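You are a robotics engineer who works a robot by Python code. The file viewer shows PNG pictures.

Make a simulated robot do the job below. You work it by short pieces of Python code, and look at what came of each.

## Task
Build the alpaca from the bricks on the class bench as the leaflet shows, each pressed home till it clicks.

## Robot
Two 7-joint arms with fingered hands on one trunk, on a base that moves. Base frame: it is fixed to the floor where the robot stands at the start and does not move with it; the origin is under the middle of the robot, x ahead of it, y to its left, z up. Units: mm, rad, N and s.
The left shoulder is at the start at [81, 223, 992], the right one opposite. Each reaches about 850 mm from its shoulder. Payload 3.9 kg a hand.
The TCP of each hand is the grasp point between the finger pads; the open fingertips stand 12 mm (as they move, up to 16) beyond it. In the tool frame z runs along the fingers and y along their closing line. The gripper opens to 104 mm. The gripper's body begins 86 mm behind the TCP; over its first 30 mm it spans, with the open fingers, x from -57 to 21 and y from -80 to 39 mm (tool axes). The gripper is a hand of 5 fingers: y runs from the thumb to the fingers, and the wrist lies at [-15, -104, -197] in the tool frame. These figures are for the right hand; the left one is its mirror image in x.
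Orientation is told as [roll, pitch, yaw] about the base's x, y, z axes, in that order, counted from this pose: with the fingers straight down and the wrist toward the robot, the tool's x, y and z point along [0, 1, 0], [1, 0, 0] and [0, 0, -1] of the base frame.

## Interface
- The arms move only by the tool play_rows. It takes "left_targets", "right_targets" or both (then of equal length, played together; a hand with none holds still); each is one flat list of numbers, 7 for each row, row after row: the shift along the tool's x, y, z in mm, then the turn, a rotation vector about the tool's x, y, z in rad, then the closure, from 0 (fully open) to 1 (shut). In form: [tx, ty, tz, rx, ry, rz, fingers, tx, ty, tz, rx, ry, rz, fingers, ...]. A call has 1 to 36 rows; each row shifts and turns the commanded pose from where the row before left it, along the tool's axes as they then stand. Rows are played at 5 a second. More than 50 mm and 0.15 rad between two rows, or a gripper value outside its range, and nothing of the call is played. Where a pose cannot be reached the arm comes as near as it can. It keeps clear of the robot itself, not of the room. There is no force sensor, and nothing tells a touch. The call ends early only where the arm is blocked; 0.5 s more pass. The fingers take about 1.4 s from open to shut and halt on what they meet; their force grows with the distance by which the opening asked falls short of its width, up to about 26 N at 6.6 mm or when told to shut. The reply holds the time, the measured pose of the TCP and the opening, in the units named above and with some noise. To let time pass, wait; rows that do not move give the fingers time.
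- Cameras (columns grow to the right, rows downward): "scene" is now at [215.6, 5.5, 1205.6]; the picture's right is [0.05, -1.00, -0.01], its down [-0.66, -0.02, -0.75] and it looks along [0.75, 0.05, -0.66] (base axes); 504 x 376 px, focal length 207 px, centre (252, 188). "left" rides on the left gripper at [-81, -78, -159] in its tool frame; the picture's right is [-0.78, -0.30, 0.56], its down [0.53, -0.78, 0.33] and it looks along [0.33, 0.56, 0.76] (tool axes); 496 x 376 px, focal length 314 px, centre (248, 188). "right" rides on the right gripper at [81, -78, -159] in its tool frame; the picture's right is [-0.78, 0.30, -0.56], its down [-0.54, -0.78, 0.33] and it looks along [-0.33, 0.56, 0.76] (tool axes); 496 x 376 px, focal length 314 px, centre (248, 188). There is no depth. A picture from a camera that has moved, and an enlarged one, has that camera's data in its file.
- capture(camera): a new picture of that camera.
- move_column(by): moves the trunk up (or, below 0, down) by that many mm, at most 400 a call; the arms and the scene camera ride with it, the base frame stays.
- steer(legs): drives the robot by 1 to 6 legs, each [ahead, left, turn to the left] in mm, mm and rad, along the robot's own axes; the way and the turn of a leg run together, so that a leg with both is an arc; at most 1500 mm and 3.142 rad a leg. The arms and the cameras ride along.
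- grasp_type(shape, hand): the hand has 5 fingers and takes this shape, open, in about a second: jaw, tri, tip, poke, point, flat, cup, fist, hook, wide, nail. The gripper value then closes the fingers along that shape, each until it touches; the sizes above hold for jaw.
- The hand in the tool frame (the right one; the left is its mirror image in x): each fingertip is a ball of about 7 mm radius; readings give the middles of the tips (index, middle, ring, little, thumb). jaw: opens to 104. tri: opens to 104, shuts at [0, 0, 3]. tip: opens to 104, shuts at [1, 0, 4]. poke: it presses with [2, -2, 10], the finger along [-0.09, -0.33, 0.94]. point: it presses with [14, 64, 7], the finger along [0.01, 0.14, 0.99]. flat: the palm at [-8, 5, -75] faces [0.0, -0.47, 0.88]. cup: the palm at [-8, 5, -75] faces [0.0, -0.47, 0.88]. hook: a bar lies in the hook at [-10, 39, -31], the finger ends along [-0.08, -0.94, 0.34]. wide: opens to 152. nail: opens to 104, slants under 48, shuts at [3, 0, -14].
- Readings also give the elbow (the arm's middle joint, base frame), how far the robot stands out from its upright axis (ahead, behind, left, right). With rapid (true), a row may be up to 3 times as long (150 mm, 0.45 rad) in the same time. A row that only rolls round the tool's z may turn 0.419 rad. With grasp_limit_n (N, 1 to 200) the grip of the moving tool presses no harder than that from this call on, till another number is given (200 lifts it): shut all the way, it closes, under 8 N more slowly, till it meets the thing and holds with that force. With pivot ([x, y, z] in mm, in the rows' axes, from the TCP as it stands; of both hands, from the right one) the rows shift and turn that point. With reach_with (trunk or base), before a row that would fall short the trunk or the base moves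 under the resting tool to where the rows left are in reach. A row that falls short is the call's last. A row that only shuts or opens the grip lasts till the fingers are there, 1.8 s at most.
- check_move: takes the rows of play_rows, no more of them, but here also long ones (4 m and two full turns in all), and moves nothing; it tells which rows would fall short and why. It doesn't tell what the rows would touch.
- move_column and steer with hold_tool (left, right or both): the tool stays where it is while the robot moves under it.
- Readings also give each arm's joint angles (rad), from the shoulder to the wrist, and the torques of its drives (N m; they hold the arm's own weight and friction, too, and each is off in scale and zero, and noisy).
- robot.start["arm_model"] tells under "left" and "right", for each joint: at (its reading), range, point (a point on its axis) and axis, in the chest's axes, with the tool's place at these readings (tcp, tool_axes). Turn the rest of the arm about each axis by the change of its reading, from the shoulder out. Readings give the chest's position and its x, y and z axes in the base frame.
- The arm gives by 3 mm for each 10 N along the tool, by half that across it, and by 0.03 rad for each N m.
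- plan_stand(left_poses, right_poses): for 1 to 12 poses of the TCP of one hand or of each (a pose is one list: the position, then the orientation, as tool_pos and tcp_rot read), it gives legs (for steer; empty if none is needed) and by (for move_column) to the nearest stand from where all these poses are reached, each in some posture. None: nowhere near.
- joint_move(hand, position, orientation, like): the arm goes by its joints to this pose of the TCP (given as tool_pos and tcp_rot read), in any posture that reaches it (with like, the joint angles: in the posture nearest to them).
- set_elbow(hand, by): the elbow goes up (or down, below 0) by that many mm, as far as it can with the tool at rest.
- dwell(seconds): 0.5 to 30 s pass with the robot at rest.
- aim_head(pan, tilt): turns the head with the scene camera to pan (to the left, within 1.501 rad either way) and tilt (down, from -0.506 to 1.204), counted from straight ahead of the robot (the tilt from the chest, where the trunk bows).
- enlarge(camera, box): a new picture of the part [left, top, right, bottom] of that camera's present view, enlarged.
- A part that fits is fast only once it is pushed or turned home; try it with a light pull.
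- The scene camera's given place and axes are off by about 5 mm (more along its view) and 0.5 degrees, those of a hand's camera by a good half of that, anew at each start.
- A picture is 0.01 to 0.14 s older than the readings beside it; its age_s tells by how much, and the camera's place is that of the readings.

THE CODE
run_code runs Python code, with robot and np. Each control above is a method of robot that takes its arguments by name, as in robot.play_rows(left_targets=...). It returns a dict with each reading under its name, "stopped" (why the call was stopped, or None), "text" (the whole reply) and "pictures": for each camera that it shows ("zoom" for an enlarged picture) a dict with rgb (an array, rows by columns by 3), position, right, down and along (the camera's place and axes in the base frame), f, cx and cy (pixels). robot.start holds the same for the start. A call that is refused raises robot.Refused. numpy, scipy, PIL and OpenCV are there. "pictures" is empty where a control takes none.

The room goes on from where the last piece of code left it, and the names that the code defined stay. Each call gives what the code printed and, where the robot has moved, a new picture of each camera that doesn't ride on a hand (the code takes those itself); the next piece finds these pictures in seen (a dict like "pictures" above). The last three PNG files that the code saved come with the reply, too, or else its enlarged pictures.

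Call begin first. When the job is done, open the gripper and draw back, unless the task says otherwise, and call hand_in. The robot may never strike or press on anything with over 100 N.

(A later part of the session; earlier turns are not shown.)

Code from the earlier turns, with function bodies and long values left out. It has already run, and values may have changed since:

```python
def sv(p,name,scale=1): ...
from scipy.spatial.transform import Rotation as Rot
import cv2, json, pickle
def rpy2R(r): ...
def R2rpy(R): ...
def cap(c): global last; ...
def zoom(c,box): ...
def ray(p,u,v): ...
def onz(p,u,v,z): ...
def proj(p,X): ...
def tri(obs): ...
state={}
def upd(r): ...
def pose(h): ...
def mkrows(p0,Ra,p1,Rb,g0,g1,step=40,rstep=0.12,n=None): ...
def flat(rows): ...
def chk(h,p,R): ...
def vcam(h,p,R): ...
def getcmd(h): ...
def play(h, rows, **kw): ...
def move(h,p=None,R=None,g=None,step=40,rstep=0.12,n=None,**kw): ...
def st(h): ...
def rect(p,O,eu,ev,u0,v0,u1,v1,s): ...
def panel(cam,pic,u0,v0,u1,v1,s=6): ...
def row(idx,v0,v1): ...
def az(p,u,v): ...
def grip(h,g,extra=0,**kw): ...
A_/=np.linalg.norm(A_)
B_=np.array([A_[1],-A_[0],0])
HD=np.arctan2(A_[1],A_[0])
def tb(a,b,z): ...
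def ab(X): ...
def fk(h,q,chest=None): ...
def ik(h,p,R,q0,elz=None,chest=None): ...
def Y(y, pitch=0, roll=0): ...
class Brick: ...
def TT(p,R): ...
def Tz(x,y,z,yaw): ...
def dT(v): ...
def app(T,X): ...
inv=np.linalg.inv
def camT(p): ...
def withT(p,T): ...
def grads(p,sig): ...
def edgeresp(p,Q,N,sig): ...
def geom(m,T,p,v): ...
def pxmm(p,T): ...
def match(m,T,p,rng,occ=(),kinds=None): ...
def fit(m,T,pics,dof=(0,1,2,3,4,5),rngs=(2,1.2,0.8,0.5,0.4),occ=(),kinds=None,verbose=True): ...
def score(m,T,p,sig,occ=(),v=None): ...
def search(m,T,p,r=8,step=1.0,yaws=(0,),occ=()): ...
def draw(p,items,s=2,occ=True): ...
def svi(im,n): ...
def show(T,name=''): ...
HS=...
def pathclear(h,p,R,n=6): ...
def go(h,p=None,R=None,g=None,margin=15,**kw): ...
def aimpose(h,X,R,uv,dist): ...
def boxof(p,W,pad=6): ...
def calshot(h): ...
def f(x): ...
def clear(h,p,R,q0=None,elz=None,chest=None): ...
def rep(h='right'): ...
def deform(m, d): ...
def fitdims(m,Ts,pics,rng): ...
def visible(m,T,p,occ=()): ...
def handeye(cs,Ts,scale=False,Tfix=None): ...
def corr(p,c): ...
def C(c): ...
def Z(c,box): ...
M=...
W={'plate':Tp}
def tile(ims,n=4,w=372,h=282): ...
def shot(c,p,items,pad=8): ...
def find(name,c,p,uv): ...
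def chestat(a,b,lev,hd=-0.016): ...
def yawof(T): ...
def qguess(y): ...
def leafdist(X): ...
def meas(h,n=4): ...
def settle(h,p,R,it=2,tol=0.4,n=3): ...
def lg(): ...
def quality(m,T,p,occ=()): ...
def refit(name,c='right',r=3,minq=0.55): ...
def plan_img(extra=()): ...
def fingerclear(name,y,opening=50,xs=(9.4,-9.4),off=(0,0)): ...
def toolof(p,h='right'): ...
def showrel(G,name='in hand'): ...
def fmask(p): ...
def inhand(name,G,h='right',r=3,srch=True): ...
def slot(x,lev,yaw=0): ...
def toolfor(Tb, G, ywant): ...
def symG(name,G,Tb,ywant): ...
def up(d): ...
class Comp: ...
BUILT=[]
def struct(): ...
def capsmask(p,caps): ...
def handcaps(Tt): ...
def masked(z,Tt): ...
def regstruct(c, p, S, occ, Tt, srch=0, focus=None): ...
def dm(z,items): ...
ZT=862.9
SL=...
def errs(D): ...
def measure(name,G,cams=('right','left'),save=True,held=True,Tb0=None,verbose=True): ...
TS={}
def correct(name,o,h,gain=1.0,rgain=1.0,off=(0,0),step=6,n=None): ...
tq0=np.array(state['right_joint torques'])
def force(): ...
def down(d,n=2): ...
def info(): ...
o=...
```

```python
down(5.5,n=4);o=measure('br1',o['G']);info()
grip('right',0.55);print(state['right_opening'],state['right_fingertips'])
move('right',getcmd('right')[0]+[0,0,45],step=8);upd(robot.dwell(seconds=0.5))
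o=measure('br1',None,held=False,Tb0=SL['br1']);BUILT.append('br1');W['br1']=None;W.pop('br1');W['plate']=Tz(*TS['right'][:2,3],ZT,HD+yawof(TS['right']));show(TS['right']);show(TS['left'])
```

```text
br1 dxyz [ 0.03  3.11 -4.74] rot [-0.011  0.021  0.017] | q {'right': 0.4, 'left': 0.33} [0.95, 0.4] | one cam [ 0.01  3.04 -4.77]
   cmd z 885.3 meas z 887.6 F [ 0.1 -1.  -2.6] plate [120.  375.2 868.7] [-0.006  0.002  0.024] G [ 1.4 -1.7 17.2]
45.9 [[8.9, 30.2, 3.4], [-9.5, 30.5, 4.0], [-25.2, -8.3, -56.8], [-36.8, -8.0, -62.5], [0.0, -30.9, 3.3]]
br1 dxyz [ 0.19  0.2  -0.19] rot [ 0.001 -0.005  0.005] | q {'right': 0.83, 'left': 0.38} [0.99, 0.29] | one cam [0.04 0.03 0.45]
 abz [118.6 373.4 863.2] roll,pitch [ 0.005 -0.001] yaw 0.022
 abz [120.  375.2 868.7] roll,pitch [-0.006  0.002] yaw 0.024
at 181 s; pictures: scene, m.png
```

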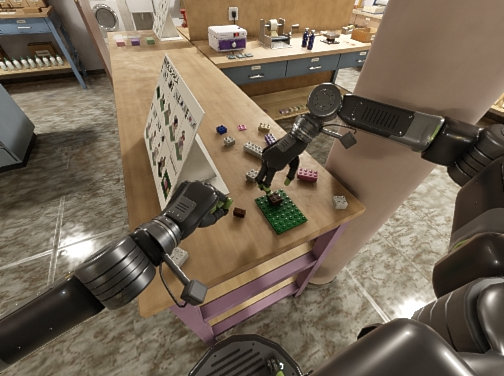

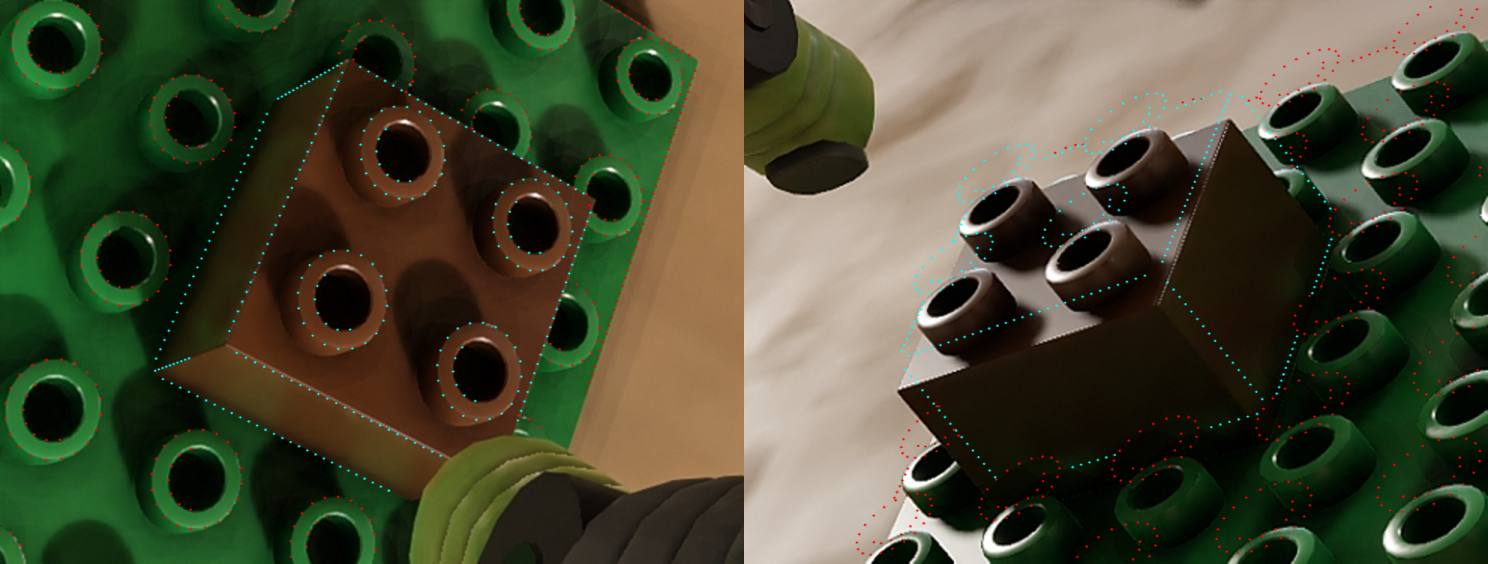

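```python
def search2(m,T,p,r=6,step=0.8,yaws=(0,),occ=()):
    sig=max(1.0,round(pxmm(p,T)*step*0.45*2)/2);best=(-1,None);g=np.arange(-r,r+.01,step)
    d=T[:3,3]-p['position'];d/=np.linalg.norm(d);e1=np.cross(d,[0,0,1.]);e1/=np.linalg.norm(e1);e2=np.cross(d,e1)
    Gd=np.array([x*e1+y*e2 for x in g for y in g])
    for y in yaws:
        T1=T@Tz(0,0,0,y);v=visible(m,T1,p,occ);v&=np.arange(len(v))%max(1,v.sum()//400)==0
        q,n=geom(m,T1,p,v);Wp=app(T1,m.pts[v]);Q=proj(p,Wp[None]+Gd[:,None])
        Sx=np.sqrt(edgeresp(p,Q,n[None],sig)).mean(1);k=Sx.argmax()
        if Sx[k]>best[0]: best=(Sx[k],TT(Gd[k],np.eye(3))@T1)
    return best[1]
def track(S,T0s,z,occrel):
    best=(-1,None)
    for k,T0 in enumerate(T0s):
        occ=[(m,T0@T) for m,T in occrel]
        T=search2(S,T0,z,r=2.4 if k==0 else 6.4,yaws=(0,) if k==0 else(-0.03,0,0.03),occ=occ);occ=[(m,T@Tb) for m,Tb in occrel]
        T=fit(S,T,[z],dof=(0,1,2,5),rngs=(1.2,0.8),occ=occ,verbose=False)
        T=fit(S,T,[z],rngs=(0.8,0.6,0.45),occ=occ,verbose=False);q=quality(S,T,z,occ)
        if q>best[0]: best=(q,T)
        if q>0.7: break
    return best
def measure(name,G,cams=('right','left'),save=True,held=True,Tb0=None,verbose=True):
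    m=M[name];S=struct();P={c:C(c) for c in cams};Tt=toolof(P['right']) if 'right' in P else TT(*pose('right'))
    Zs={};Zb={};Tsee={};qs={};Tb=None;Trel=None
    for c in cams:
        T0=TS.get(c,W['plate'])
        if Tb is None: Tb=inv(T0)@Tt@G if held else Tb0;Trel=inv(T0)@Tt
        z=masked(shot(c,P[c],[(S,T0)],pad=4),T0@Trel)
        qs[c],T=track(S,[T0,T0,W['plate']],z,[(m,Tb)]);Zs[c]=z
        if c=='right':
            Trel=inv(T)@Tt
            if held: Tb=Trel@G
        zb=masked(shot(c,P[c],[(m,T@Tb)],pad=9),T@Trel)
        T=fit(S,T,[z,zb],rngs=(0.45,0.35),occ=[(m,T@Tb)],verbose=False);Tsee[c]=T
        if qs[c]<0.55: print('   lost structure in',c,round(qs[c],2));continue
        TS[c]=T;Zb[c]=withT(zb,inv(T)@camT(zb))
        if c=='right':
            if held: Tb=inv(T)@Tt@G
            Tb=fit(m,Tb,[Zb[c]],rngs=(1.5,1,0.7,0.5,0.35),occ=[(S,np.eye(4))],verbose=False);Tb1=Tb
    if cams[0] not in Zb: svi(dm(Zs[cams[0]],[(S,Tsee[cams[0]])]),'m.png');raise Exception('lost')
    occ=[(S,np.eye(4))]
    Tb=fit(m,Tb,list(Zb.values()),rngs=(1.2,0.8,0.5,0.35,0.3),occ=occ,verbose=False)
    qb=[round(quality(m,Tb,z,occ),2) for z in Zb.values()]
    D=inv(TT(SL[name][:3,3],np.eye(3)))@Tb@TT([0,0,0],SL[name][:3,:3].T)
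    out=dict(Tb=Tb,D=D,Ts=Tsee[cams[0]],Tt=Tt,G=inv(Tt)@Tsee[cams[0]]@Tb,qs=qs,qb=qb,Zb=Zb,Zs=Zs);globals()['ML']=out
    if verbose: print(name,errs(D),'q',[round(q,2) for q in qs.values()],qb,'G',np.round(out['G'][:3,3],1),'cz',round(getcmd('right')[0][2],1),'F',force())
    if save: svi(np.hstack([cv2.resize(draw(z,[(S,np.eye(4)),(m,Tb)]),None,fx=0.6,fy=0.6,interpolation=cv2.INTER_AREA)[:451] for z in Zb.values()]),'m.png')
    if min(qb)<0.5: raise Exception('poor brick fit')
    return out
BUILT.remove('br1');o=measure('br1',None,held=False,Tb0=SL['br1']);BUILT.append('br1')
# extra obstacles for the right hand: the model and the left hand
def obstacles(h):
    S=struct();X=app(W['plate'],S.pts[S.pts[:,2]>12][::3]);r=np.zeros(len(X))
    oh='left' if h=='right' else 'right';p,R=pose(oh);H=HS.copy()
    if oh=='left': H[:,0]*=-1
    if state[oh+'_shape']=='fist': H=H[4:];H=np.vstack([H,[-10,0,-40,32]])
    return np.vstack([X,p+H[:,:3]@R.T]),np.r_[r,H[:,3]]
def obsclear(h,p,R,n=8):
    O,ro=obstacles(h);p0,Ra=getcmd(h);rv=Rot.from_matrix(Ra.T@R).as_rotvec();H=np.vstack([HS,[0,0,10,26]]);d=1e9
    if h=='left': H[:,0]*=-1
    for s in np.linspace(0,1,n+1):
        X=p0+(p-p0)*s+H[:,:3]@(Ra@Rot.from_rotvec(rv*s).as_matrix()).T
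        d=min(d,(np.linalg.norm(X[:,None]-O[None],axis=2)-H[:,3:4]-ro[None]).min())
    return d
def travel(p,y,g=None,margin=18,om=8,R=None):
    """turns the short or long way through yaw 0 as needed"""
    p0,Ra=getcmd('right');y0=(R2rpy(Ra)[2]-HD+np.pi)%(2*np.pi)-np.pi;k=int(np.ceil(abs(y-y0)/1.7+1e-6));p=np.array(p,float)
    for i in range(1,k+1):
        pi=p0+(p-p0)*i/k;Ri=Y(y0+(y-y0)*i/k) if (i<k or R is None) else R
        d=obsclear('right',pi,Ri)
        if d<om: raise Exception(f'obstacle {d}')
        r=go('right',pi,Ri,g=g,step=20,rstep=0.09,margin=margin)
        if r['stopped']: raise Exception('stopped')
def relfit(name,r=3):
    """brick pose in the tool frame, from one picture"""
    m=M[name];p=C('right');z=shot('right',p,[(m,W[name])],pad=10);Tt=toolof(z);masked(z,Tt);globals()['zlast']=z
    T=search(m,W[name],z,r=r,step=0.6,yaws=(-0.04,-0.02,0,0.02,0.04));T=fit(m,T,[z],dof=(0,1,5),rngs=(1,0.6),verbose=False)
    T4=fit(m,T,[z],dof=(0,1,2,5),rngs=(0.6,0.4,0.3),verbose=False);q=quality(m,T4,z)
    if q<0.6: svi(draw(z,[(m,T4)],1),'bad.png');raise Exception(f'poor fit {name} {q}')
    W[name]=T;show(T4,f'{name} q{q:.2f}');d=T4[:3,3]-z['position'];T4=TT(-d/np.linalg.norm(d)*1.2,np.eye(3))@T4
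    return T4,Tt,z
def snapyaw(name,y):
    yb=yawof(W[name]);return yb+np.round((y-yb)/(np.pi/2))*np.pi/2
def hover(name,y,hs=(90,45),off=(0,0),margin=15):
    for hh in hs:
        y=snapyaw(name,y);R=Y(y);go('right',W[name][:3,3]+[0,0,hh]+R@[off[0],off[1],0],R,step=10,rstep=0.06,margin=margin);upd(robot.dwell(seconds=0.5));T4,Tt,z=relfit(name)
    return T4,Tt,y
def descend(name,T4,Tt,y,h,off=(0,0)):
    R=Y(snapyaw(name,y));tgt=T4[:3,3]+[0,0,h]+R@[off[0],off[1],0];d=tgt-Tt[:3,3]
    assert np.linalg.norm(d[:2])<6,d
    pc=getcmd('right')[0];move('right',pc+[d[0],d[1],0],R,n=1);move('right',pc+d,step=7);upd(robot.dwell(seconds=0.5))
def pick(name,y,h=17.5,off=(0,0),lim=20,lift=45,hs=(90,45),margin=15):
    T4,Tt,y=hover(name,y,hs,off,margin);descend(name,T4,Tt,y,h,off)
    T4,Tt,z=relfit(name,r=2);G=inv(Tt)@T4;showrel(G,'before grip')
    grip('right',1.0,grasp_limit_n=lim);upd(robot.dwell(seconds=0.5))
    move('right',getcmd('right')[0]+[0,0,lift],step=8);upd(robot.dwell(seconds=0.5))
    G,z,T=inhand(name,G);print('opening',state['right_opening']);svi(draw(z,[(M[name],T)],1),'h.png');Wold[name]=W.pop(name);return G
Wold={}
print(fingerclear('br2',-1.57,46))
travel(tb(170,390,990),1.3);travel(tb(270,450,990),0);travel(W['br2'][:3,3]+[0,0,110],-1.57);rep()
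```

```text
br1 dxyz [0.07 0.11 0.15] rot [ 0.003 -0.005  0.006] q [0.82, 0.91] [0.99, 0.88] G [-0.4 -0.1 61.3] cz 930.3 F [ 1.3 -1.2 -1.5]
[(np.float64(30.3), 'w6'), (np.float64(43.4), 'pur')]
Traceback (most recent call last):
  File "code55", line 100, in <module>
    travel(tb(170,390,990),1.3);travel(tb(270,450,990),0);travel(W['br2'][:3,3]+[0,0,110],-1.57);rep()
    ~~~~~~^^^^^^^^^^^^^^^^^^^^^
  File "code55", line 71, in travel
    if d<om: raise Exception(f'obstacle {d}')
             ^^^^^^^^^^^^^^^^^^^^^^^^^^^^^^^^
Exception: obstacle 1.6405189703983822
at 181 s; pictures: m.png
```

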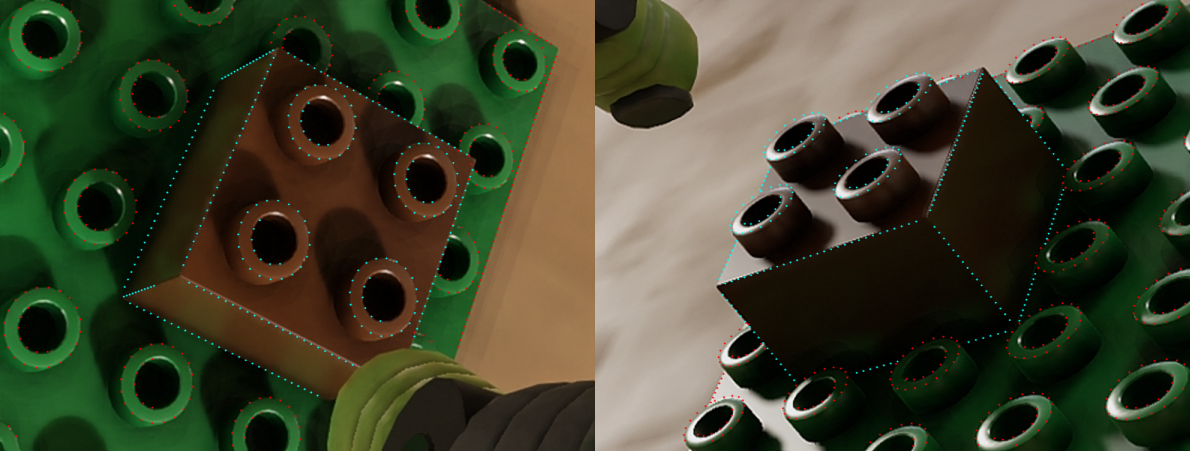

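```python
def rise(z): p=getcmd('right')[0];move('right',[p[0],p[1],z],step=15)
rise(985);travel(tb(180,385,990),1.3);travel(tb(270,440,990),0);rep();travel(W['br2'][:3,3]+[0,0,110],-1.57);rep()
G=pick('br2',-1.57)
```

```text
right tcp [269.8 440.7 992.2] rpy [ 0.001 -0.003 -0.001] err [-0.2  0.7  2.2] open 45.9 elb [ -91.  612. 1155.] gap leaf/pillar 103 50 q [ 1.85  1.16 -1.63  1.79  1.28 -1.16  0.69]
right tcp [324.6 534.5 972.6] rpy [-0.003  0.005 -1.577] err [-0.7  0.5 -0.3] open 45.9 elb [  20.  521. 1164.] gap leaf/pillar 142 59 q [ 1.79  0.72 -1.69  1.12  1.07 -1.82  1.87]
br2 q0.94 abz [326.3 535.5 862.2] roll,pitch [0. 0.] yaw -0.017
br2 q0.96 abz [326.9 534.3 861.9] roll,pitch [0. 0.] yaw -0.014
br2 q0.96 abz [326.8 535.  862.8] roll,pitch [0. 0.] yaw -0.014
before grip xyz(tool) [-0.38  0.22 17.16] tilt [-0.003 -0.003] yaw -0.003
q0.80 xyz(tool) [-0.41 -2.05 17.45] tilt [-0.007  0.017] yaw -0.02
opening 23.0
at 201 s; pictures: scene, h.png
```

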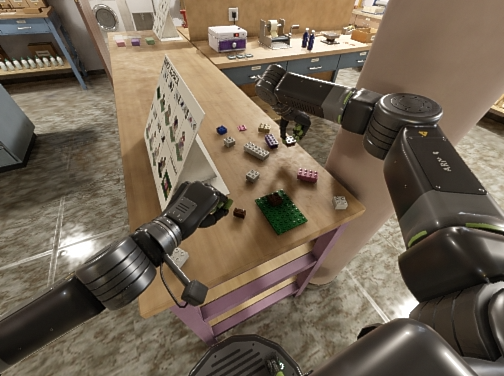

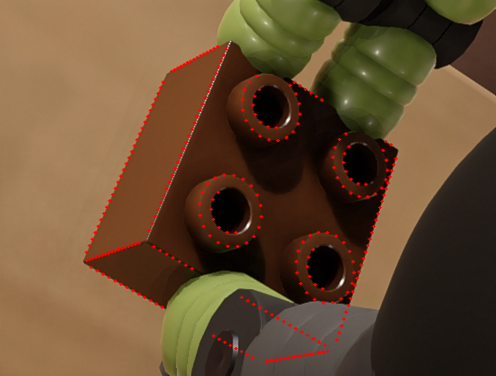

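```python
def yaw_of_tool(R): return (R2rpy(R)[2]-HD+np.pi)%(2*np.pi)-np.pi
def approach(name,G,y,h=22,zt=None,via=True):
    G=symG(name,G,W['plate']@SL[name],y);Tt=up(h)@W['plate']@SL[name]@inv(G);yy=yaw_of_tool(Tt[:3,:3])
    zt=zt or max(985,Tt[2,3]+30);rise(zt)
    if via: travel(tb(260,430,zt),0.3)
    travel([Tt[0,3],Tt[1,3],zt],yy,R=Tt[:3,:3]);go('right',Tt[:3,3],step=10,margin=20);upd(robot.dwell(seconds=0.5));rep()
    return measure(name,G)
def align(name,o,hs=(11,7.5,6.5),tol=0.45,rt=0.015,off=(0,0)):
    for h in hs: correct(name,o,h,off=off);o=measure(name,o['G'])
    for i in range(4):
        D=o['D'];rv=Rot.from_matrix(D[:3,:3]).as_rotvec()
        if np.abs(D[:2,3]-off).max()<tol and np.abs(rv).max()<rt: break
        correct(name,o,hs[-1],gain=0.8,rgain=0.6,off=off);o=measure(name,o['G'])
    return o
def press(name,o,step=1.5,fmax=24,extra=3,nmax=16):
    global tq0
    tq0=np.array(state['right_joint torques'])
    for i in range(nmax):
        down(step);o=measure(name,o['G']);D=o['D'];F=force()
        if D[2,3]<0.45: break
        if abs(F[2])>fmax: print('force limit');return o
        if D[2,3]>4.0 and F[2]<-6: print('not entering');return o
    if D[2,3]<0.45 and extra: down(extra);o=measure(name,o['G'])
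    return o
o=approach('br2',G,1.57);o=align('br2',o)
```

```text
right tcp [ 84.7 370.2 909.3] rpy [0.019 0.005 1.606] err [-1.6 -1.7  0.6] open 22.5 elb [-144.  633. 1118.] gap leaf/pillar 177 66 q [ 1.55  1.35 -1.53  2.    2.09 -1.2  -1.08]
br2 dxyz [-1.08  1.46 22.67] rot [-0.006  0.015  0.005] q [0.77, 0.89] [0.93, 0.94] G [-0.2 -2.3 16.5] cz 908.7 F [-0.7 -0.  -3. ]
br2 dxyz [-0.43 -0.86 10.64] rot [-0.     0.006  0.006] q [0.82, 0.87] [0.96, 0.89] G [-0.2 -2.3 16.5] cz 897.1 F [-0.3 -0.7 -4.1]
br2 dxyz [0.58 0.   8.11] rot [-0.003 -0.001 -0.003] q [0.81, 0.87] [0.95, 0.9] G [-0.2 -2.3 16.5] cz 894.0 F [-1.2  0.4 -3.3]
br2 dxyz [0.58 0.13 6.89] rot [-0.003  0.    -0.003] q [0.83, 0.87] [0.94, 0.9] G [-0.2 -2.3 16.5] cz 892.4 F [-1.7  0.1 -3.4]
br2 dxyz [-0.78  0.27  6.75] rot [ 0.004 -0.005  0.005] q [0.83, 0.88] [0.96, 0.9] G [-0.2 -2.3 16.5] cz 892.0 F [-0.6  0.  -3.3]
br2 dxyz [ 0.33 -0.99  5.67] rot [-0.001 -0.    -0.028] q [0.82, 0.88] [0.94, 0.89] G [-0.1 -2.2 16.4] cz 891.7 F [-1.  -0.3 -3.4]
br2 dxyz [0.13 0.75 6.6 ] rot [ 0.004  0.002 -0.016] q [0.83, 0.88] [0.94, 0.86] G [-0.1 -2.3 16.3] cz 892.5 F [-0.8 -0.8 -3.2]
br2 dxyz [ 1.   -0.05  7.16] rot [0.006 0.005 0.022] q [0.82, 0.87] [0.93, 0.91] G [-0.7 -2.3 16.4] cz 892.4 F [ 1.1 -3.  -5.6]
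at 222 s; pictures: scene, m.png
```

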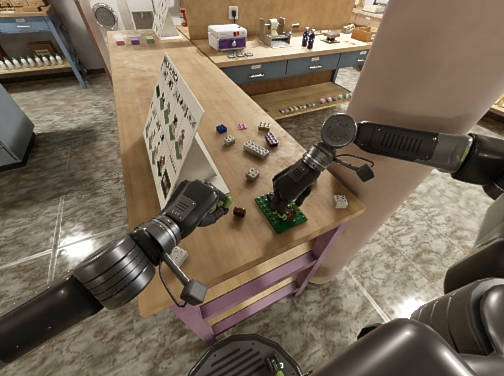

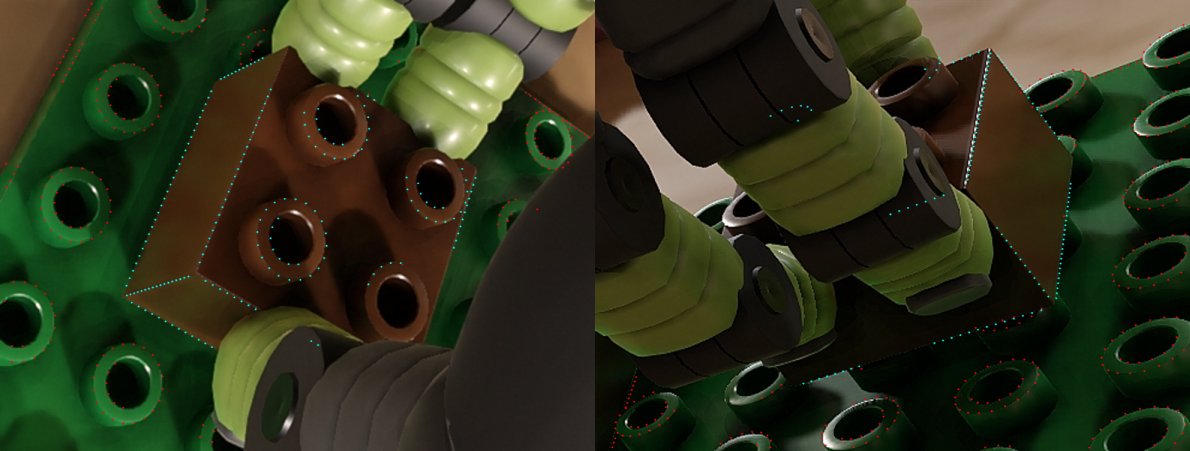

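```python
def nudge(o,dxy,dz,dyaw=0):
    d=o['Ts'][:3,:3]@np.array([dxy[0],dxy[1],0]);p,R=getcmd('right')
    move('right',p+[d[0],d[1],dz],Rot.from_euler('z',dyaw).as_matrix()@R,n=2);upd(robot.dwell(seconds=0.5))
def press(name,o,step=1.5,fmax=24,extra=3,nmax=18,zero=True,off=(0,0)):
    global tq0
    if zero:
        L=[]
        for i in range(3): upd(robot.dwell(seconds=0.5));L.append(state['right_joint torques'])
        tq0=np.mean(L,0)
    for i in range(nmax):
        D=o['D'];rv=Rot.from_matrix(D[:3,:3]).as_rotvec();F=force()
        if D[2,3]<0.45: break
        if abs(F[2])>fmax: print('force limit');return o
        if D[2,3]>4.0 and F[2]<-7: print('not entering');return o
        if D[2,3]>3.9: nudge(o,-0.55*(D[:2,3]-off),-min(step,1.2),-0.4*rv[2])
        else: down(step)
        o=measure(name,o['G'])
    if o['D'][2,3]<0.45 and extra: down(extra);o=measure(name,o['G'])
    return o
o=press('br2',o)
```

```text
br2 dxyz [ 0.46 -0.49  5.75] rot [0.008 0.006 0.014] q [0.81, 0.86] [0.95, 0.9] G [-0.7 -2.3 16.4] cz 891.2 F [-0.4  0.3  0.2]
br2 dxyz [-0.38  0.37  4.59] rot [0.008 0.006 0.014] q [0.81, 0.86] [0.95, 0.88] G [-0.7 -2.4 16.3] cz 890.0 F [-0.3  0.6  0. ]
br2 dxyz [0.01 0.13 3.9 ] rot [0.008 0.007 0.004] q [0.82, 0.87] [0.94, 0.82] G [-0.7 -2.4 16.3] cz 888.8 F [-0.1  0.1 -1. ]
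br2 dxyz [0.   0.11 3.76] rot [ 0.009 -0.002  0.004] q [0.81, 0.87] [0.94, 0.86] G [-0.9 -2.2 16.2] cz 887.3 F [-1.5  1.8 -2.4]
br2 dxyz [-0.02  0.12  3.46] rot [ 0.007 -0.003  0.004] q [0.82, 0.86] [0.94, 0.82] G [-0.9 -2.4 16. ] cz 885.8 F [-0.7 -0.6 -4.6]
br2 dxyz [0.01 0.13 3.33] rot [ 0.006 -0.006  0.004] q [0.79, 0.86] [0.95, 0.81] G [-0.9 -2.4 15.9] cz 884.3 F [-0.5 -0.9 -6.4]
br2 dxyz [0.   0.13 3.17] rot [ 0.007 -0.007  0.003] q [0.79, 0.87] [0.92, 0.81] G [-0.9 -2.4 15.7] cz 882.8 F [-1.3  0.9 -7.6]
br2 dxyz [0.09 0.01 0.88] rot [ 0.003 -0.014  0.003] q [0.74, 0.86] [0.94, 0.8] G [-1.4 -2.  16.4] cz 881.3 F [-1.   1.  -7.9]
br2 dxyz [0.04 0.12 0.37] rot [ 0.007 -0.005  0.004] q [0.81, 0.86] [0.94, 0.81] G [-0.9 -2.3 15.6] cz 879.8 F [-1.2  1.2 -8.3]
br2 dxyz [0.03 0.16 0.36] rot [ 0.008 -0.005  0.004] q [0.82, 0.87] [0.97, 0.81] G [-0.8 -2.4 15.2] cz 876.8 F [  0.4   0.8 -13. ]
at 235 s; pictures: scene, m.png
```

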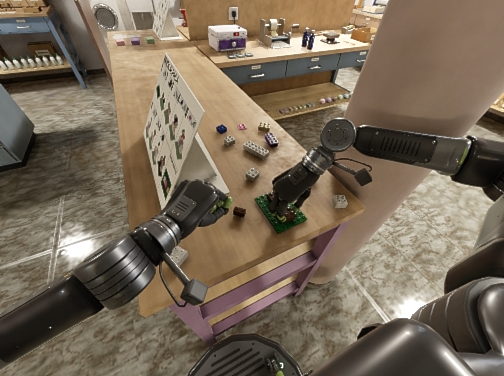

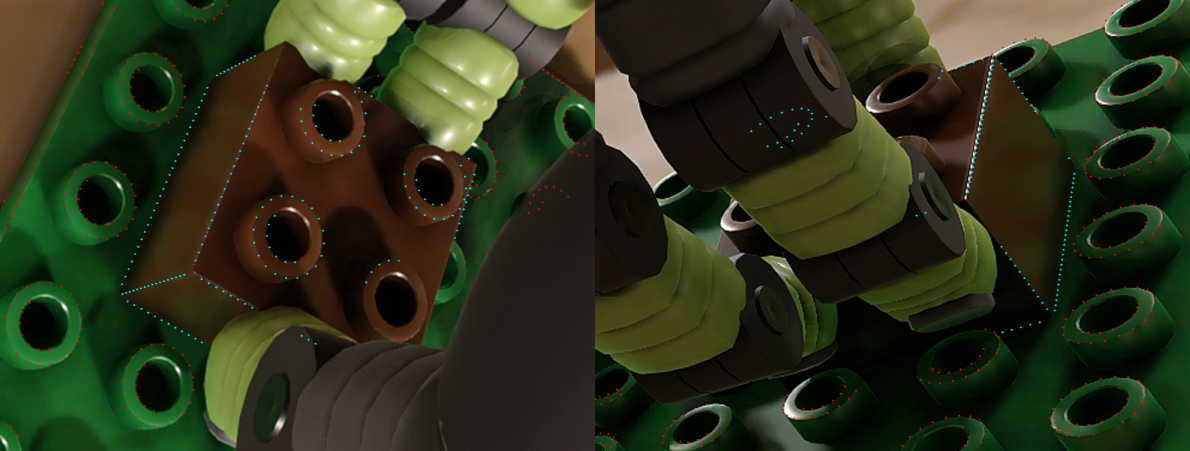

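```python
def pulltest(name,o,lift=2.5):
    F=force()[2];n=0
    while F<-1.2 and n<6:
        down(-min(6,max(1.0,-F/1.7)),n=3);F=force()[2];n+=1
    o=measure(name,o['G']);z0=TS['left'][2,3]
    down(-lift,n=3);o=measure(name,o['G']);print('   plate rose',round(TS['left'][2,3]-z0,1),'gap',round(o['D'][2,3],2))
    down(lift+1.0,n=3);return o
def release(name,g=0.55,dz=45):
    grip('right',g);move('right',getcmd('right')[0]+[0,0,dz],step=8);upd(robot.dwell(seconds=0.5))
    o=measure(name,None,held=False,Tb0=SL[name]);BUILT.append(name)
    W['plate']=Tz(*TS['right'][:2,3],ZT,HD+yawof(TS['right']));show(TS['right'],'plate');return o
o=pulltest('br2',o)
if o['D'][2,3]<0.6: o=release('br2')
for y in(-1.17,1.97): print(y,fingerclear('w6',y,46),np.round(clear('right',W['w6'][:3,3]+[0,0,18],Y(y),qguess(y),1140)[:3]),np.round(clear('right',W['w6'][:3,3]+[0,0,90],Y(y),qguess(y),1140)[:3]))
```

```text
br2 dxyz [ 0.1  -0.03  0.35] rot [ 0.002 -0.003  0.003] q [0.77, 0.87] [0.96, 0.8] G [-0.5 -2.1 17.1] cz 884.4 F [-0.  -1.2 -0.8]
br2 dxyz [ 0.1  -0.02  0.35] rot [ 0.001 -0.004  0.003] q [0.75, 0.83] [0.96, 0.77] G [ 0.2 -2.  17.2] cz 886.9 F [-0.7  0.9  0.8]
   plate rose 1.0 gap 0.35
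br2 dxyz [0.03 0.08 0.32] rot [ 0.006 -0.006  0.001] q [0.83, 0.87] [0.99, 0.87] G [ 0.8 -2.7 60.1] cz 928.4 F [ 1.7 -1.5 -1.7]
plate abz [117.1 373.7 862.9] roll,pitch [ 0.001 -0.005] yaw 0.001
-1.17 [(np.float64(18.3), 'pur'), (np.float64(73.0), 'w2')] [58. 94.  0.] [49. 89.  0.]
1.97 [(np.float64(23.2), 'pur'), (np.float64(66.7), 'w2')] [115. 114.  44.] [137. 114.  44.]
at 244 s; pictures: scene, m.png
```

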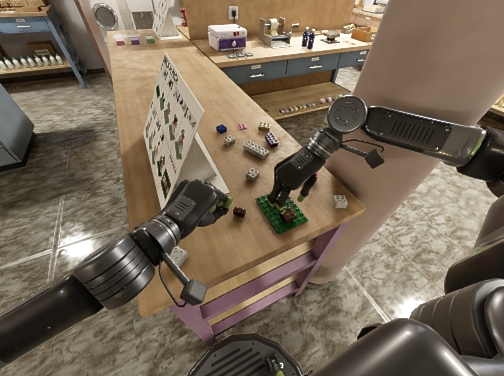

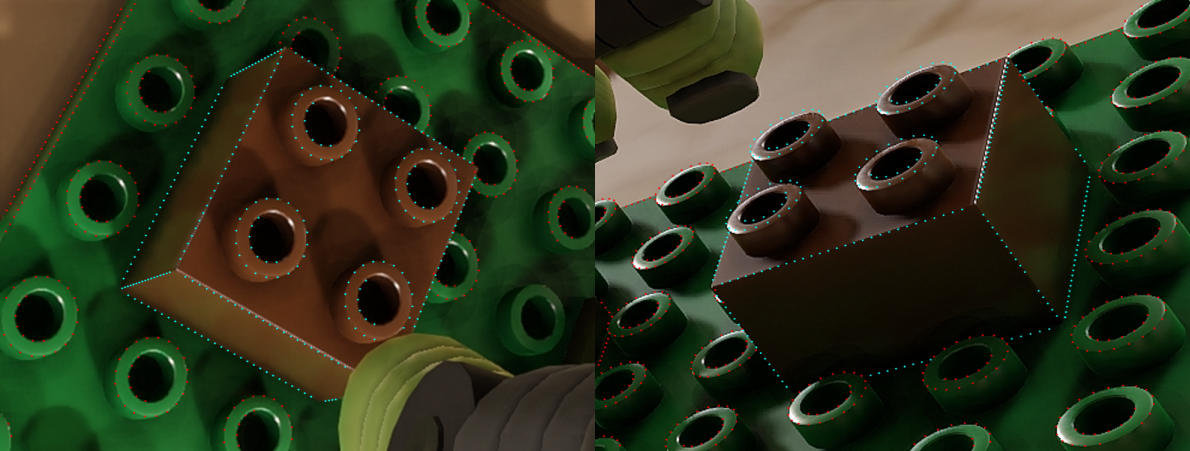

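```python
rise(985);travel(tb(170,385,990),1.3);travel(tb(270,430,990),0);travel(W['w6'][:3,3]+[0,0,110],-1.17);rep()
G=pick('w6',-1.17,lim=26)
```

```text
right tcp [376.9 430.9 972.4] rpy [ 0.001 -0.001 -1.174] err [-0.3 -0.  -0.5] open 46.2 elb [  52.  478. 1169.] gap leaf/pillar 53 91 q [ 1.8   0.55 -1.71  1.11  1.07 -1.66  1.68]
w6 q0.96 abz [380.4 431.2 864.5] roll,pitch [0. 0.] yaw 0.399
w6 q0.92 abz [379.1 430.5 863.4] roll,pitch [0. 0.] yaw 0.4
w6 q0.93 abz [380.6 430.4 863. ] roll,pitch [0. 0.] yaw 0.398
before grip xyz(tool) [-0.22 -0.64 19.76] tilt [-0.001  0.001] yaw 0.008
q0.25 xyz(tool) [ 0.43  0.28 19.69] tilt [0.009 0.003] yaw -0.001
opening 14.6
at 264 s; pictures: scene, h.png
```

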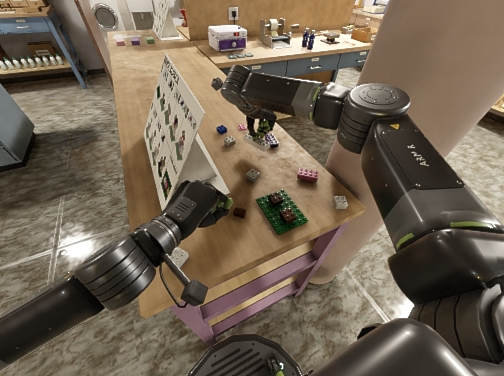

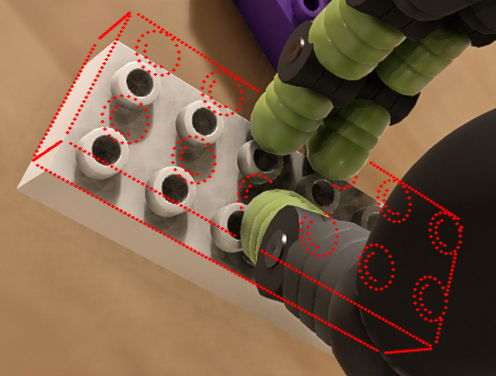

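```python
m=M['w6'];p=C('right');Tt=toolof(p);z=masked(Z('right',[110,160,330,330]),Tt)
best=[]
for dz in (4,7,10,13):
    T=Tt@TT([0,0,dz],np.eye(3))@G;T=search2(m,T,z,r=6,step=1,yaws=(-0.04,0,0.04));T=fit(m,T,[z],rngs=(2,1.5,1,0.7,0.5,0.35),verbose=False);best.append((quality(m,T,z),T))
q,T=max(best,key=lambda b:b[0]);print(q);G=inv(Tt)@T;showrel(G);show(T);print(state['right_fingertips'])
zs=Z('scene',[225,105,300,165]);svi(np.hstack([draw(z,[(m,T)],1),draw(zs,[(m,T)],1)]),'a.png')
```

```text
0.9195121951219513
in hand xyz(tool) [-0.62 -4.25 25.26] tilt [-0.003  0.01 ] yaw -0.001
 abz [378.4 429.5 903. ] roll,pitch [-0.003  0.009] yaw 0.389
[[7.1, 12.0, 3.4], [-7.6, 13.7, 3.2], [-24.6, -4.2, -64.1], [-36.5, -5.5, -69.9], [0.5, -10.5, 0.8]]
at 264 s; pictures: a.png
```

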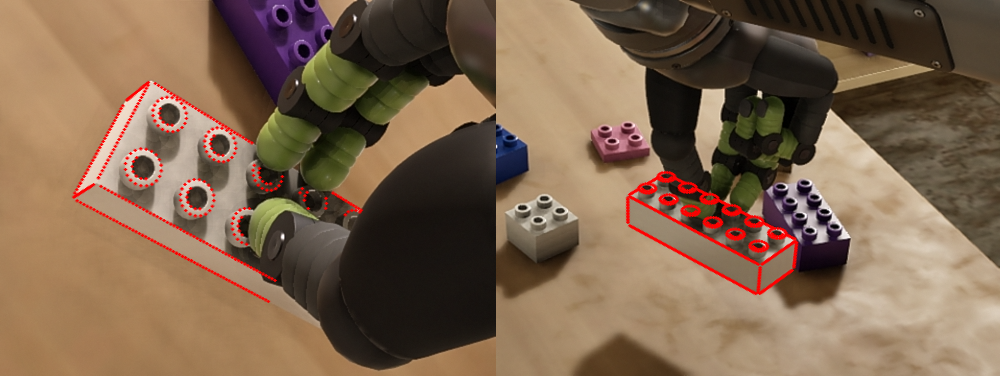

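```python
move('right',getcmd('right')[0]-[0,0,40.5],step=6);upd(robot.dwell(seconds=0.5))
grip('right',0.55);upd(robot.dwell(seconds=0.5))
W['w6']=Tz(T[0,3],T[1,3],ZT,HD+yawof(T))
def pick(name,y,h=15,off=(0,0),lim=20,lift=45,hs=(90,45),margin=15,gz=1.0):
    T4,Tt,y=hover(name,y,hs,off,margin);descend(name,T4,Tt,y,h+1,off)
    for i in range(3):
        T4,Tt,z=relfit(name,r=2);G=inv(Tt)@T4;showrel(G,'before grip')
        d=T4[:3,3]+[0,0,h]+Y(y)@[off[0],off[1],0]-Tt[:3,3]
        if abs(d[2])<0.8 and np.linalg.norm(d[:2])<1.5 or i==2: break
        assert np.linalg.norm(d)<6
        move('right',getcmd('right')[0]+d*0.8,n=2);upd(robot.dwell(seconds=0.5))
    grip('right',gz,grasp_limit_n=lim);upd(robot.dwell(seconds=0.5))
    print('opening',state['right_opening'])
    move('right',getcmd('right')[0]+[0,0,6],step=3);upd(robot.dwell(seconds=0.5))
    G,z,T=inhand(name,G);svi(draw(z,[(M[name],T)],1),'h.png');globals()['G']=G
    if quality(M[name],T,z)<0.55: raise Exception('bad grip')
    move('right',getcmd('right')[0]+[0,0,lift-6],step=8);upd(robot.dwell(seconds=0.5))
    G,z,T=inhand(name,G);print('opening',state['right_opening']);svi(draw(z,[(M[name],T)],1),'h.png');Wold[name]=W.pop(name);return G
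G=pick('w6',-1.17,h=14.5,lim=24,hs=(40,))
```

```text
Traceback (most recent call last):
  File "code62", line 20, in <module>
    G=pick('w6',-1.17,h=14.5,lim=24,hs=(40,))
  File "code62", line 6, in pick
    T4,Tt,y=hover(name,y,hs,off,margin);descend(name,T4,Tt,y,h+1,off)
            ~~~~~^^^^^^^^^^^^^^^^^^^^^^
  File "code55", line 86, in hover
    y=snapyaw(name,y);R=Y(y);go('right',W[name][:3,3]+[0,0,hh]+R@[off[0],off[1],0],R,step=10,rstep=0.06,margin=margin);upd(robot.dwell(seconds=0.5));T4,Tt,z=relfit(name)
                                                                                                                                                             ~~~~~~^^^^^^
  File "code55", line 79, in relfit
    if q<0.6: svi(draw(z,[(m,T4)],1),'bad.png');raise Exception(f'poor fit {name} {q}')
                                                ^^^^^^^^^^^^^^^^^^^^^^^^^^^^^^^^^^^^^^^
Exception: poor fit w6 0.136986301369863
at 270 s; pictures: scene, bad.png
```

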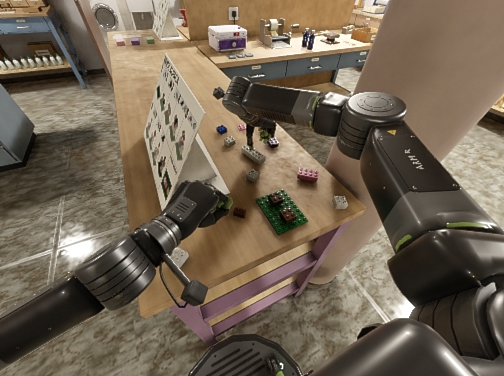

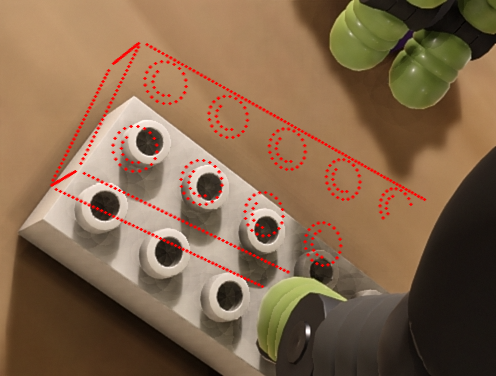

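```python
rise(950);upd(robot.dwell(seconds=0.5))
def refind(name,r=22,dy=0.4):
    m=M[name];p=C('right');z=shot('right',p,[(m,W[name])],pad=r*1.3);masked(z,toolof(z))
    T=search(m,W[name],z,r=r,step=1.5,yaws=np.arange(-dy,dy+.01,0.05));T=fit(m,T,[z],dof=(0,1,5),verbose=False);W[name]=T;show(T,f'{name} q{quality(m,T,z):.2f}');svi(draw(z,[(m,T)],1),'f.png')
refind('w6')
y=snapyaw('w6',-1.17);print(y,fingerclear('w6',y,46),np.round(clear('right',W['w6'][:3,3]+[0,0,18],Y(y))[:3]),np.round(clear('right',W['w6'][:3,3]+[0,0,90],Y(y))[:3]))
```

```text
w6 q0.90 abz [366.6 412.8 862.9] roll,pitch [0. 0.] yaw 0.251
-1.3196095821405125 [(np.float64(37.4), 'pur'), (np.float64(62.2), 'w2')] [ 36. 105.   0.] [ 25. 104.   0.]
at 272 s; pictures: scene, f.png
```

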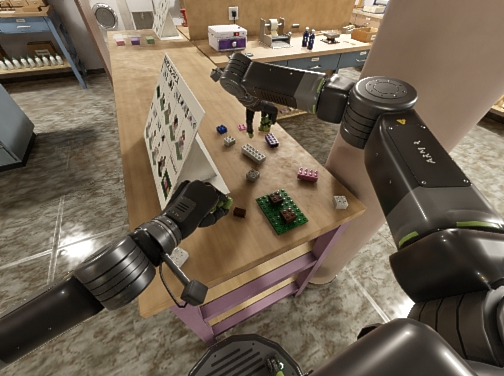

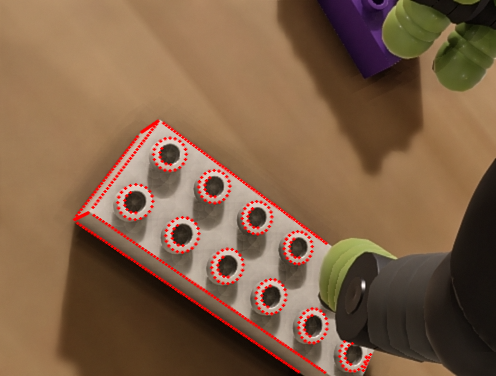

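```python
G=pick('w6',-1.32,h=14.5,lim=24,hs=(55,40));rep()
```

```text
w6 q0.94 abz [366.9 411.7 863.3] roll,pitch [0. 0.] yaw 0.253
w6 q0.95 abz [367.3 412.5 864.6] roll,pitch [0. 0.] yaw 0.251
w6 q0.91 abz [366.4 413.4 863.4] roll,pitch [0. 0.] yaw 0.25
before grip xyz(tool) [ 1.25  0.54 16.34] tilt [-0.002 -0.005] yaw 0.001
w6 q0.89 abz [366.6 411.4 863.1] roll,pitch [0. 0.] yaw 0.25
before grip xyz(tool) [ 1.15  0.38 14.88] tilt [-0.002 -0.005] yaw 0.001
opening 24.7
q0.58 xyz(tool) [ 0.83  0.06 14.89] tilt [0.017 0.006] yaw 0.005
q0.61 xyz(tool) [ 0.81  0.23 15.09] tilt [0.014 0.003] yaw 0.006
opening 24.7
right tcp [369.3 411.2 924. ] rpy [-0.002  0.001 -1.324] err [0.6 1.2 1. ] open 24.7 elb [  63.  459. 1147.] gap leaf/pillar 20 107 q [ 1.72  0.48 -1.72  1.08  1.07 -1.7   1.88]
at 284 s; pictures: scene, h.png
```

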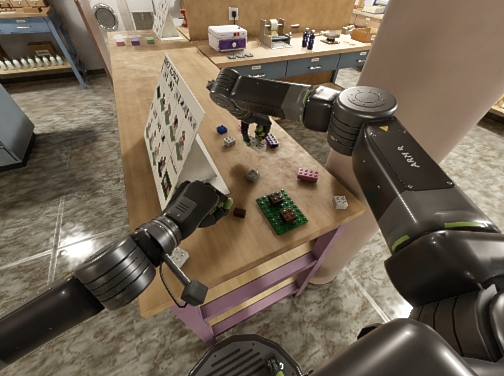

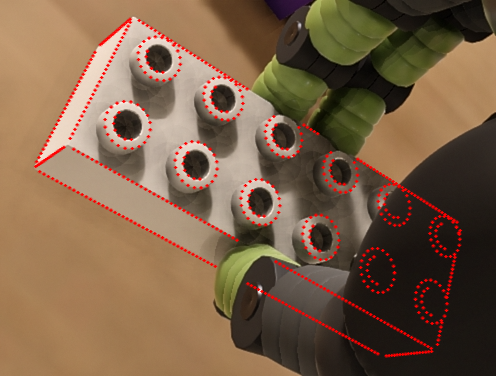

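```python
def inhand(name,G,h='right',r=3,srch=True):
    m=M[name];p=C(h);Tt=toolof(p,h);T=Tt@G;z=shot(h,p,[(m,T)],pad=7);Tt=toolof(z,h);T=Tt@G;masked(z,Tt)
    if srch: T=search2(m,T,z,r=r,step=0.6,yaws=(-0.06,-0.03,0,0.03,0.06))
    T=fit(m,T,[z],rngs=(1.5,1,0.7,0.5,0.35,0.3),verbose=False);G=inv(Tt)@T;showrel(G,f'q{quality(m,T,z):.2f}');return G,z,T
move('right',getcmd('right')[0]+B_*35+[0,0,25],step=12)
o=approach('w6',G,1.57);o=align('w6',o,tol=0.7)
```

```text
right tcp [117.6 374.  925.7] rpy [ 0.005 -0.012  1.564] err [-0.3 -0.2  0.1] open 24.0 elb [-131.  630. 1125.] gap leaf/pillar 155 52 q [ 1.62  1.3  -1.55  1.91  2.13 -1.22 -1.08]
w6 dxyz [-1.34  0.66 22.26] rot [ 0.014 -0.003 -0.031] q [0.76, 0.86] [0.8, 0.76] G [ 1.1 -0.7 14.5] cz 925.6 F [0.2 0.8 1.8]
w6 dxyz [ 1.5  -0.35 11.35] rot [-0.    -0.003  0.031] q [0.78, 0.86] [0.82, 0.78] G [ 0.4 -0.6 14.7] cz 914.3 F [0.2 0.4 1.5]
w6 dxyz [-1.09  0.56  7.54] rot [-0.001  0.008 -0.017] q [0.76, 0.84] [0.82, 0.78] G [ 0.7 -0.6 14.8] cz 910.4 F [ 1.2 -0.4  1.1]
w6 dxyz [-0.17 -0.52  7.24] rot [-0.002  0.001 -0.   ] q [0.75, 0.84] [0.83, 0.8] G [ 0.7 -0.6 14.7] cz 909.4 F [ 0.7 -0.3  1.3]
at 300 s; pictures: scene, m.png
```

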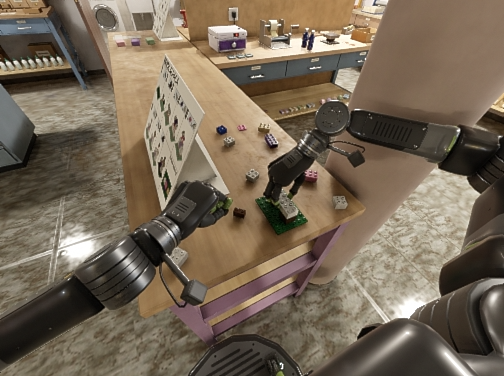

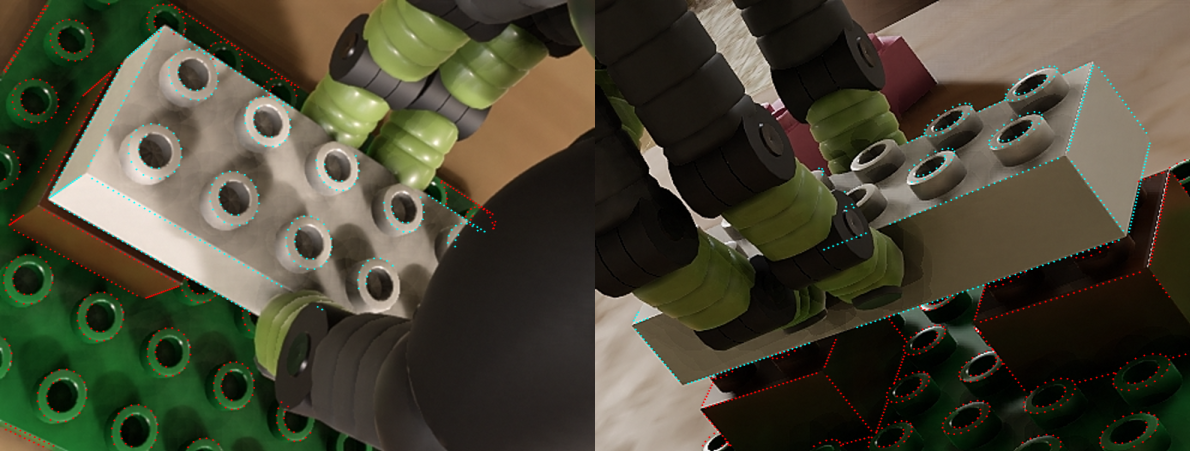

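```python
o=press('w6',o,fmax=26,nmax=22)
```

```text
w6 dxyz [ 0.13 -0.1   5.97] rot [-0.001 -0.    -0.001] q [0.75, 0.86] [0.84, 0.81] G [ 0.7 -0.6 14.7] cz 908.2 F [ 0.  -0.6  0.3]
w6 dxyz [-0.12 -0.66  4.69] rot [-0.001  0.    -0.001] q [0.74, 0.86] [0.83, 0.81] G [ 0.7 -0.6 14.7] cz 907.0 F [-0.2  0.3  0.5]
w6 dxyz [-0.09  0.06  3.98] rot [-0.002 -0.001  0.002] q [0.76, 0.86] [0.83, 0.79] G [ 0.7 -0.6 14.6] cz 905.8 F [-0.   0.4 -0.7]
w6 dxyz [-0.06  0.05  3.84] rot [-0.004 -0.001  0.002] q [0.77, 0.87] [0.85, 0.79] G [ 0.7 -0.7 14.5] cz 904.6 F [ 0.4 -0.9 -3. ]
w6 dxyz [-0.01  0.08  3.7 ] rot [-0.004 -0.     0.001] q [0.73, 0.87] [0.83, 0.84] G [ 0.7 -0.7 14.3] cz 903.1 F [ 0.  -1.2 -3.8]
w6 dxyz [-0.05  0.07  3.51] rot [-0.002 -0.     0.001] q [0.75, 0.86] [0.83, 0.81] G [ 0.7 -0.8 14.2] cz 901.6 F [-2.3 -0.5 -6. ]
w6 dxyz [-0.07  0.07  3.46] rot [-0.004  0.     0.002] q [0.78, 0.86] [0.84, 0.79] G [ 0.8 -0.9 14. ] cz 900.1 F [-0.6 -1.6 -7.9]
w6 dxyz [-0.07  0.07  3.4 ] rot [0.004 0.    0.002] q [0.76, 0.87] [0.82, 0.8] G [ 0.5 -0.9 13.5] cz 898.6 F [ 0.4 -1.8 -9.3]
w6 dxyz [-0.11  0.1   3.35] rot [0.007 0.001 0.003] q [0.76, 0.87] [0.82, 0.77] G [ 0.5 -1.  13.3] cz 897.1 F [  0.3  -1.8 -11. ]
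w6 dxyz [-0.06  0.09  3.27] rot [0.011 0.001 0.002] q [0.77, 0.86] [0.82, 0.79] G [ 0.4 -1.  13.2] cz 895.6 F [ -0.6   0.  -12.7]
w6 dxyz [-0.07  0.09  3.04] rot [0.014 0.001 0.002] q [0.78, 0.86] [0.83, 0.77] G [ 0.7 -1.  12.9] cz 894.1 F [ -1.4  -0.7 -15.8]
w6 dxyz [0.03 0.11 1.64] rot [ 0.015 -0.03   0.001] q [0.77, 0.86] [0.82, 0.84] G [ 0.3 -0.9 13. ] cz 892.6 F [ -0.9   0.1 -15.3]
w6 dxyz [-0.    0.12  0.32] rot [ 0.013 -0.002  0.001] q [0.79, 0.85] [0.81, 0.84] G [ 0.7 -1.  12.8] cz 891.1 F [ -0.9  -1.9 -15.5]
w6 dxyz [0.01 0.13 0.29] rot [ 0.011 -0.002  0.001] q [0.78, 0.84] [0.82, 0.87] G [ 0.8 -1.1 12.3] cz 888.1 F [ -0.3  -2.7 -20.4]
at 317 s; pictures: scene, m.png
```

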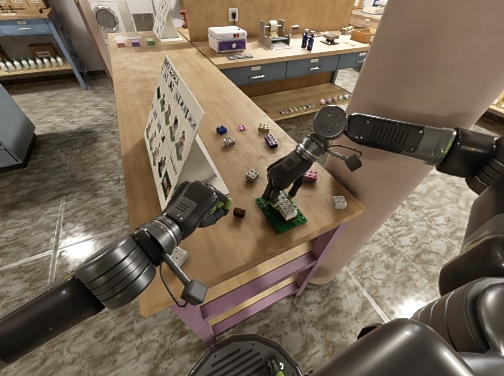

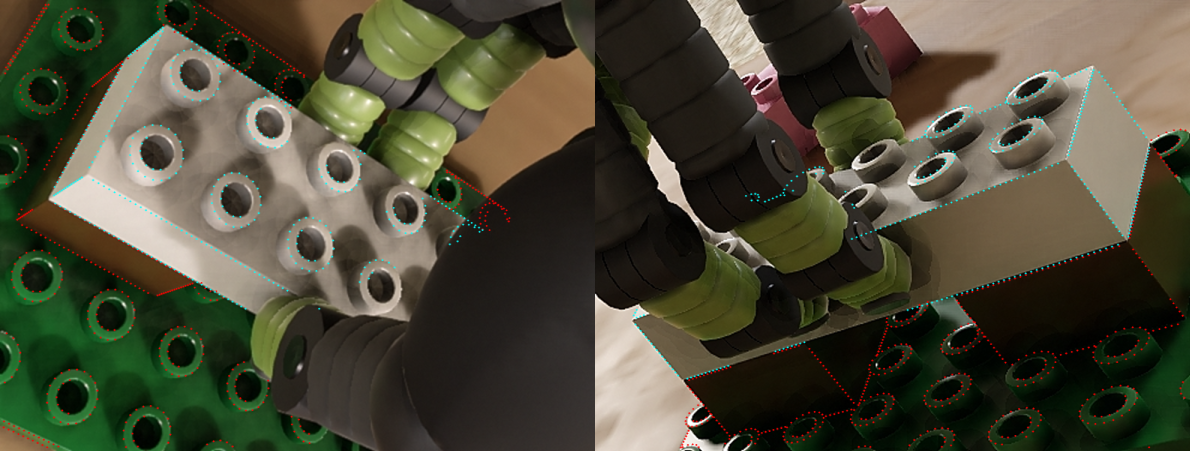

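```python
o=pulltest('w6',o,lift=3)
if o['D'][2,3]<0.6: o=release('w6')
for y in(-1.716,1.426,-0.145): print(y,fingerclear('pur',y,46 if y!=-0.145 else 78),np.round(clear('right',W['pur'][:3,3]+[0,0,15],Y(y),qguess(y),1140)[:3]),np.round(clear('right',W['pur'][:3,3]+[0,0,60],Y(y),qguess(y),1140)[:3]))
```

```text
w6 dxyz [0.01 0.1  0.3 ] rot [ 0.011 -0.002  0.001] q [0.79, 0.85] [0.82, 0.89] G [ 0.7 -0.6 13.9] cz 901.1 F [ 0.1 -0.2 -0.2]
w6 dxyz [-0.03  0.09  0.31] rot [ 0.01  -0.001  0.001] q [0.75, 0.8] [0.83, 0.89] G [ 0.7 -0.6 14. ] cz 904.1 F [ 0.3 -0.1  0.1]
   plate rose 2.8 gap 0.31
w6 dxyz [-0.02  0.08  0.07] rot [0.004 0.001 0.   ] q [0.78, 0.83] [0.85, 0.8] G [ 0.7 -0.7 58.6] cz 945.1 F [ 1.3 -0.4 -1.2]
plate abz [117.9 375.4 863.8] roll,pitch [-0.002 -0.005] yaw -0.001
-1.716 [(np.float64(53.8), 'tan'), (np.float64(96.4), 'w3')] [105. 146.  12.] [100. 146.  11.]
1.426 [(np.float64(63.0), 'tan'), (np.float64(94.2), 'w3')] [204.  48.  51.] [216.  47.  50.]
-0.145 [(np.float64(13.6), 'tan'), (np.float64(75.0), 'pinkp')] [165.  36.   0.] [151.  33.   0.]
at 327 s; pictures: scene, m.png
```

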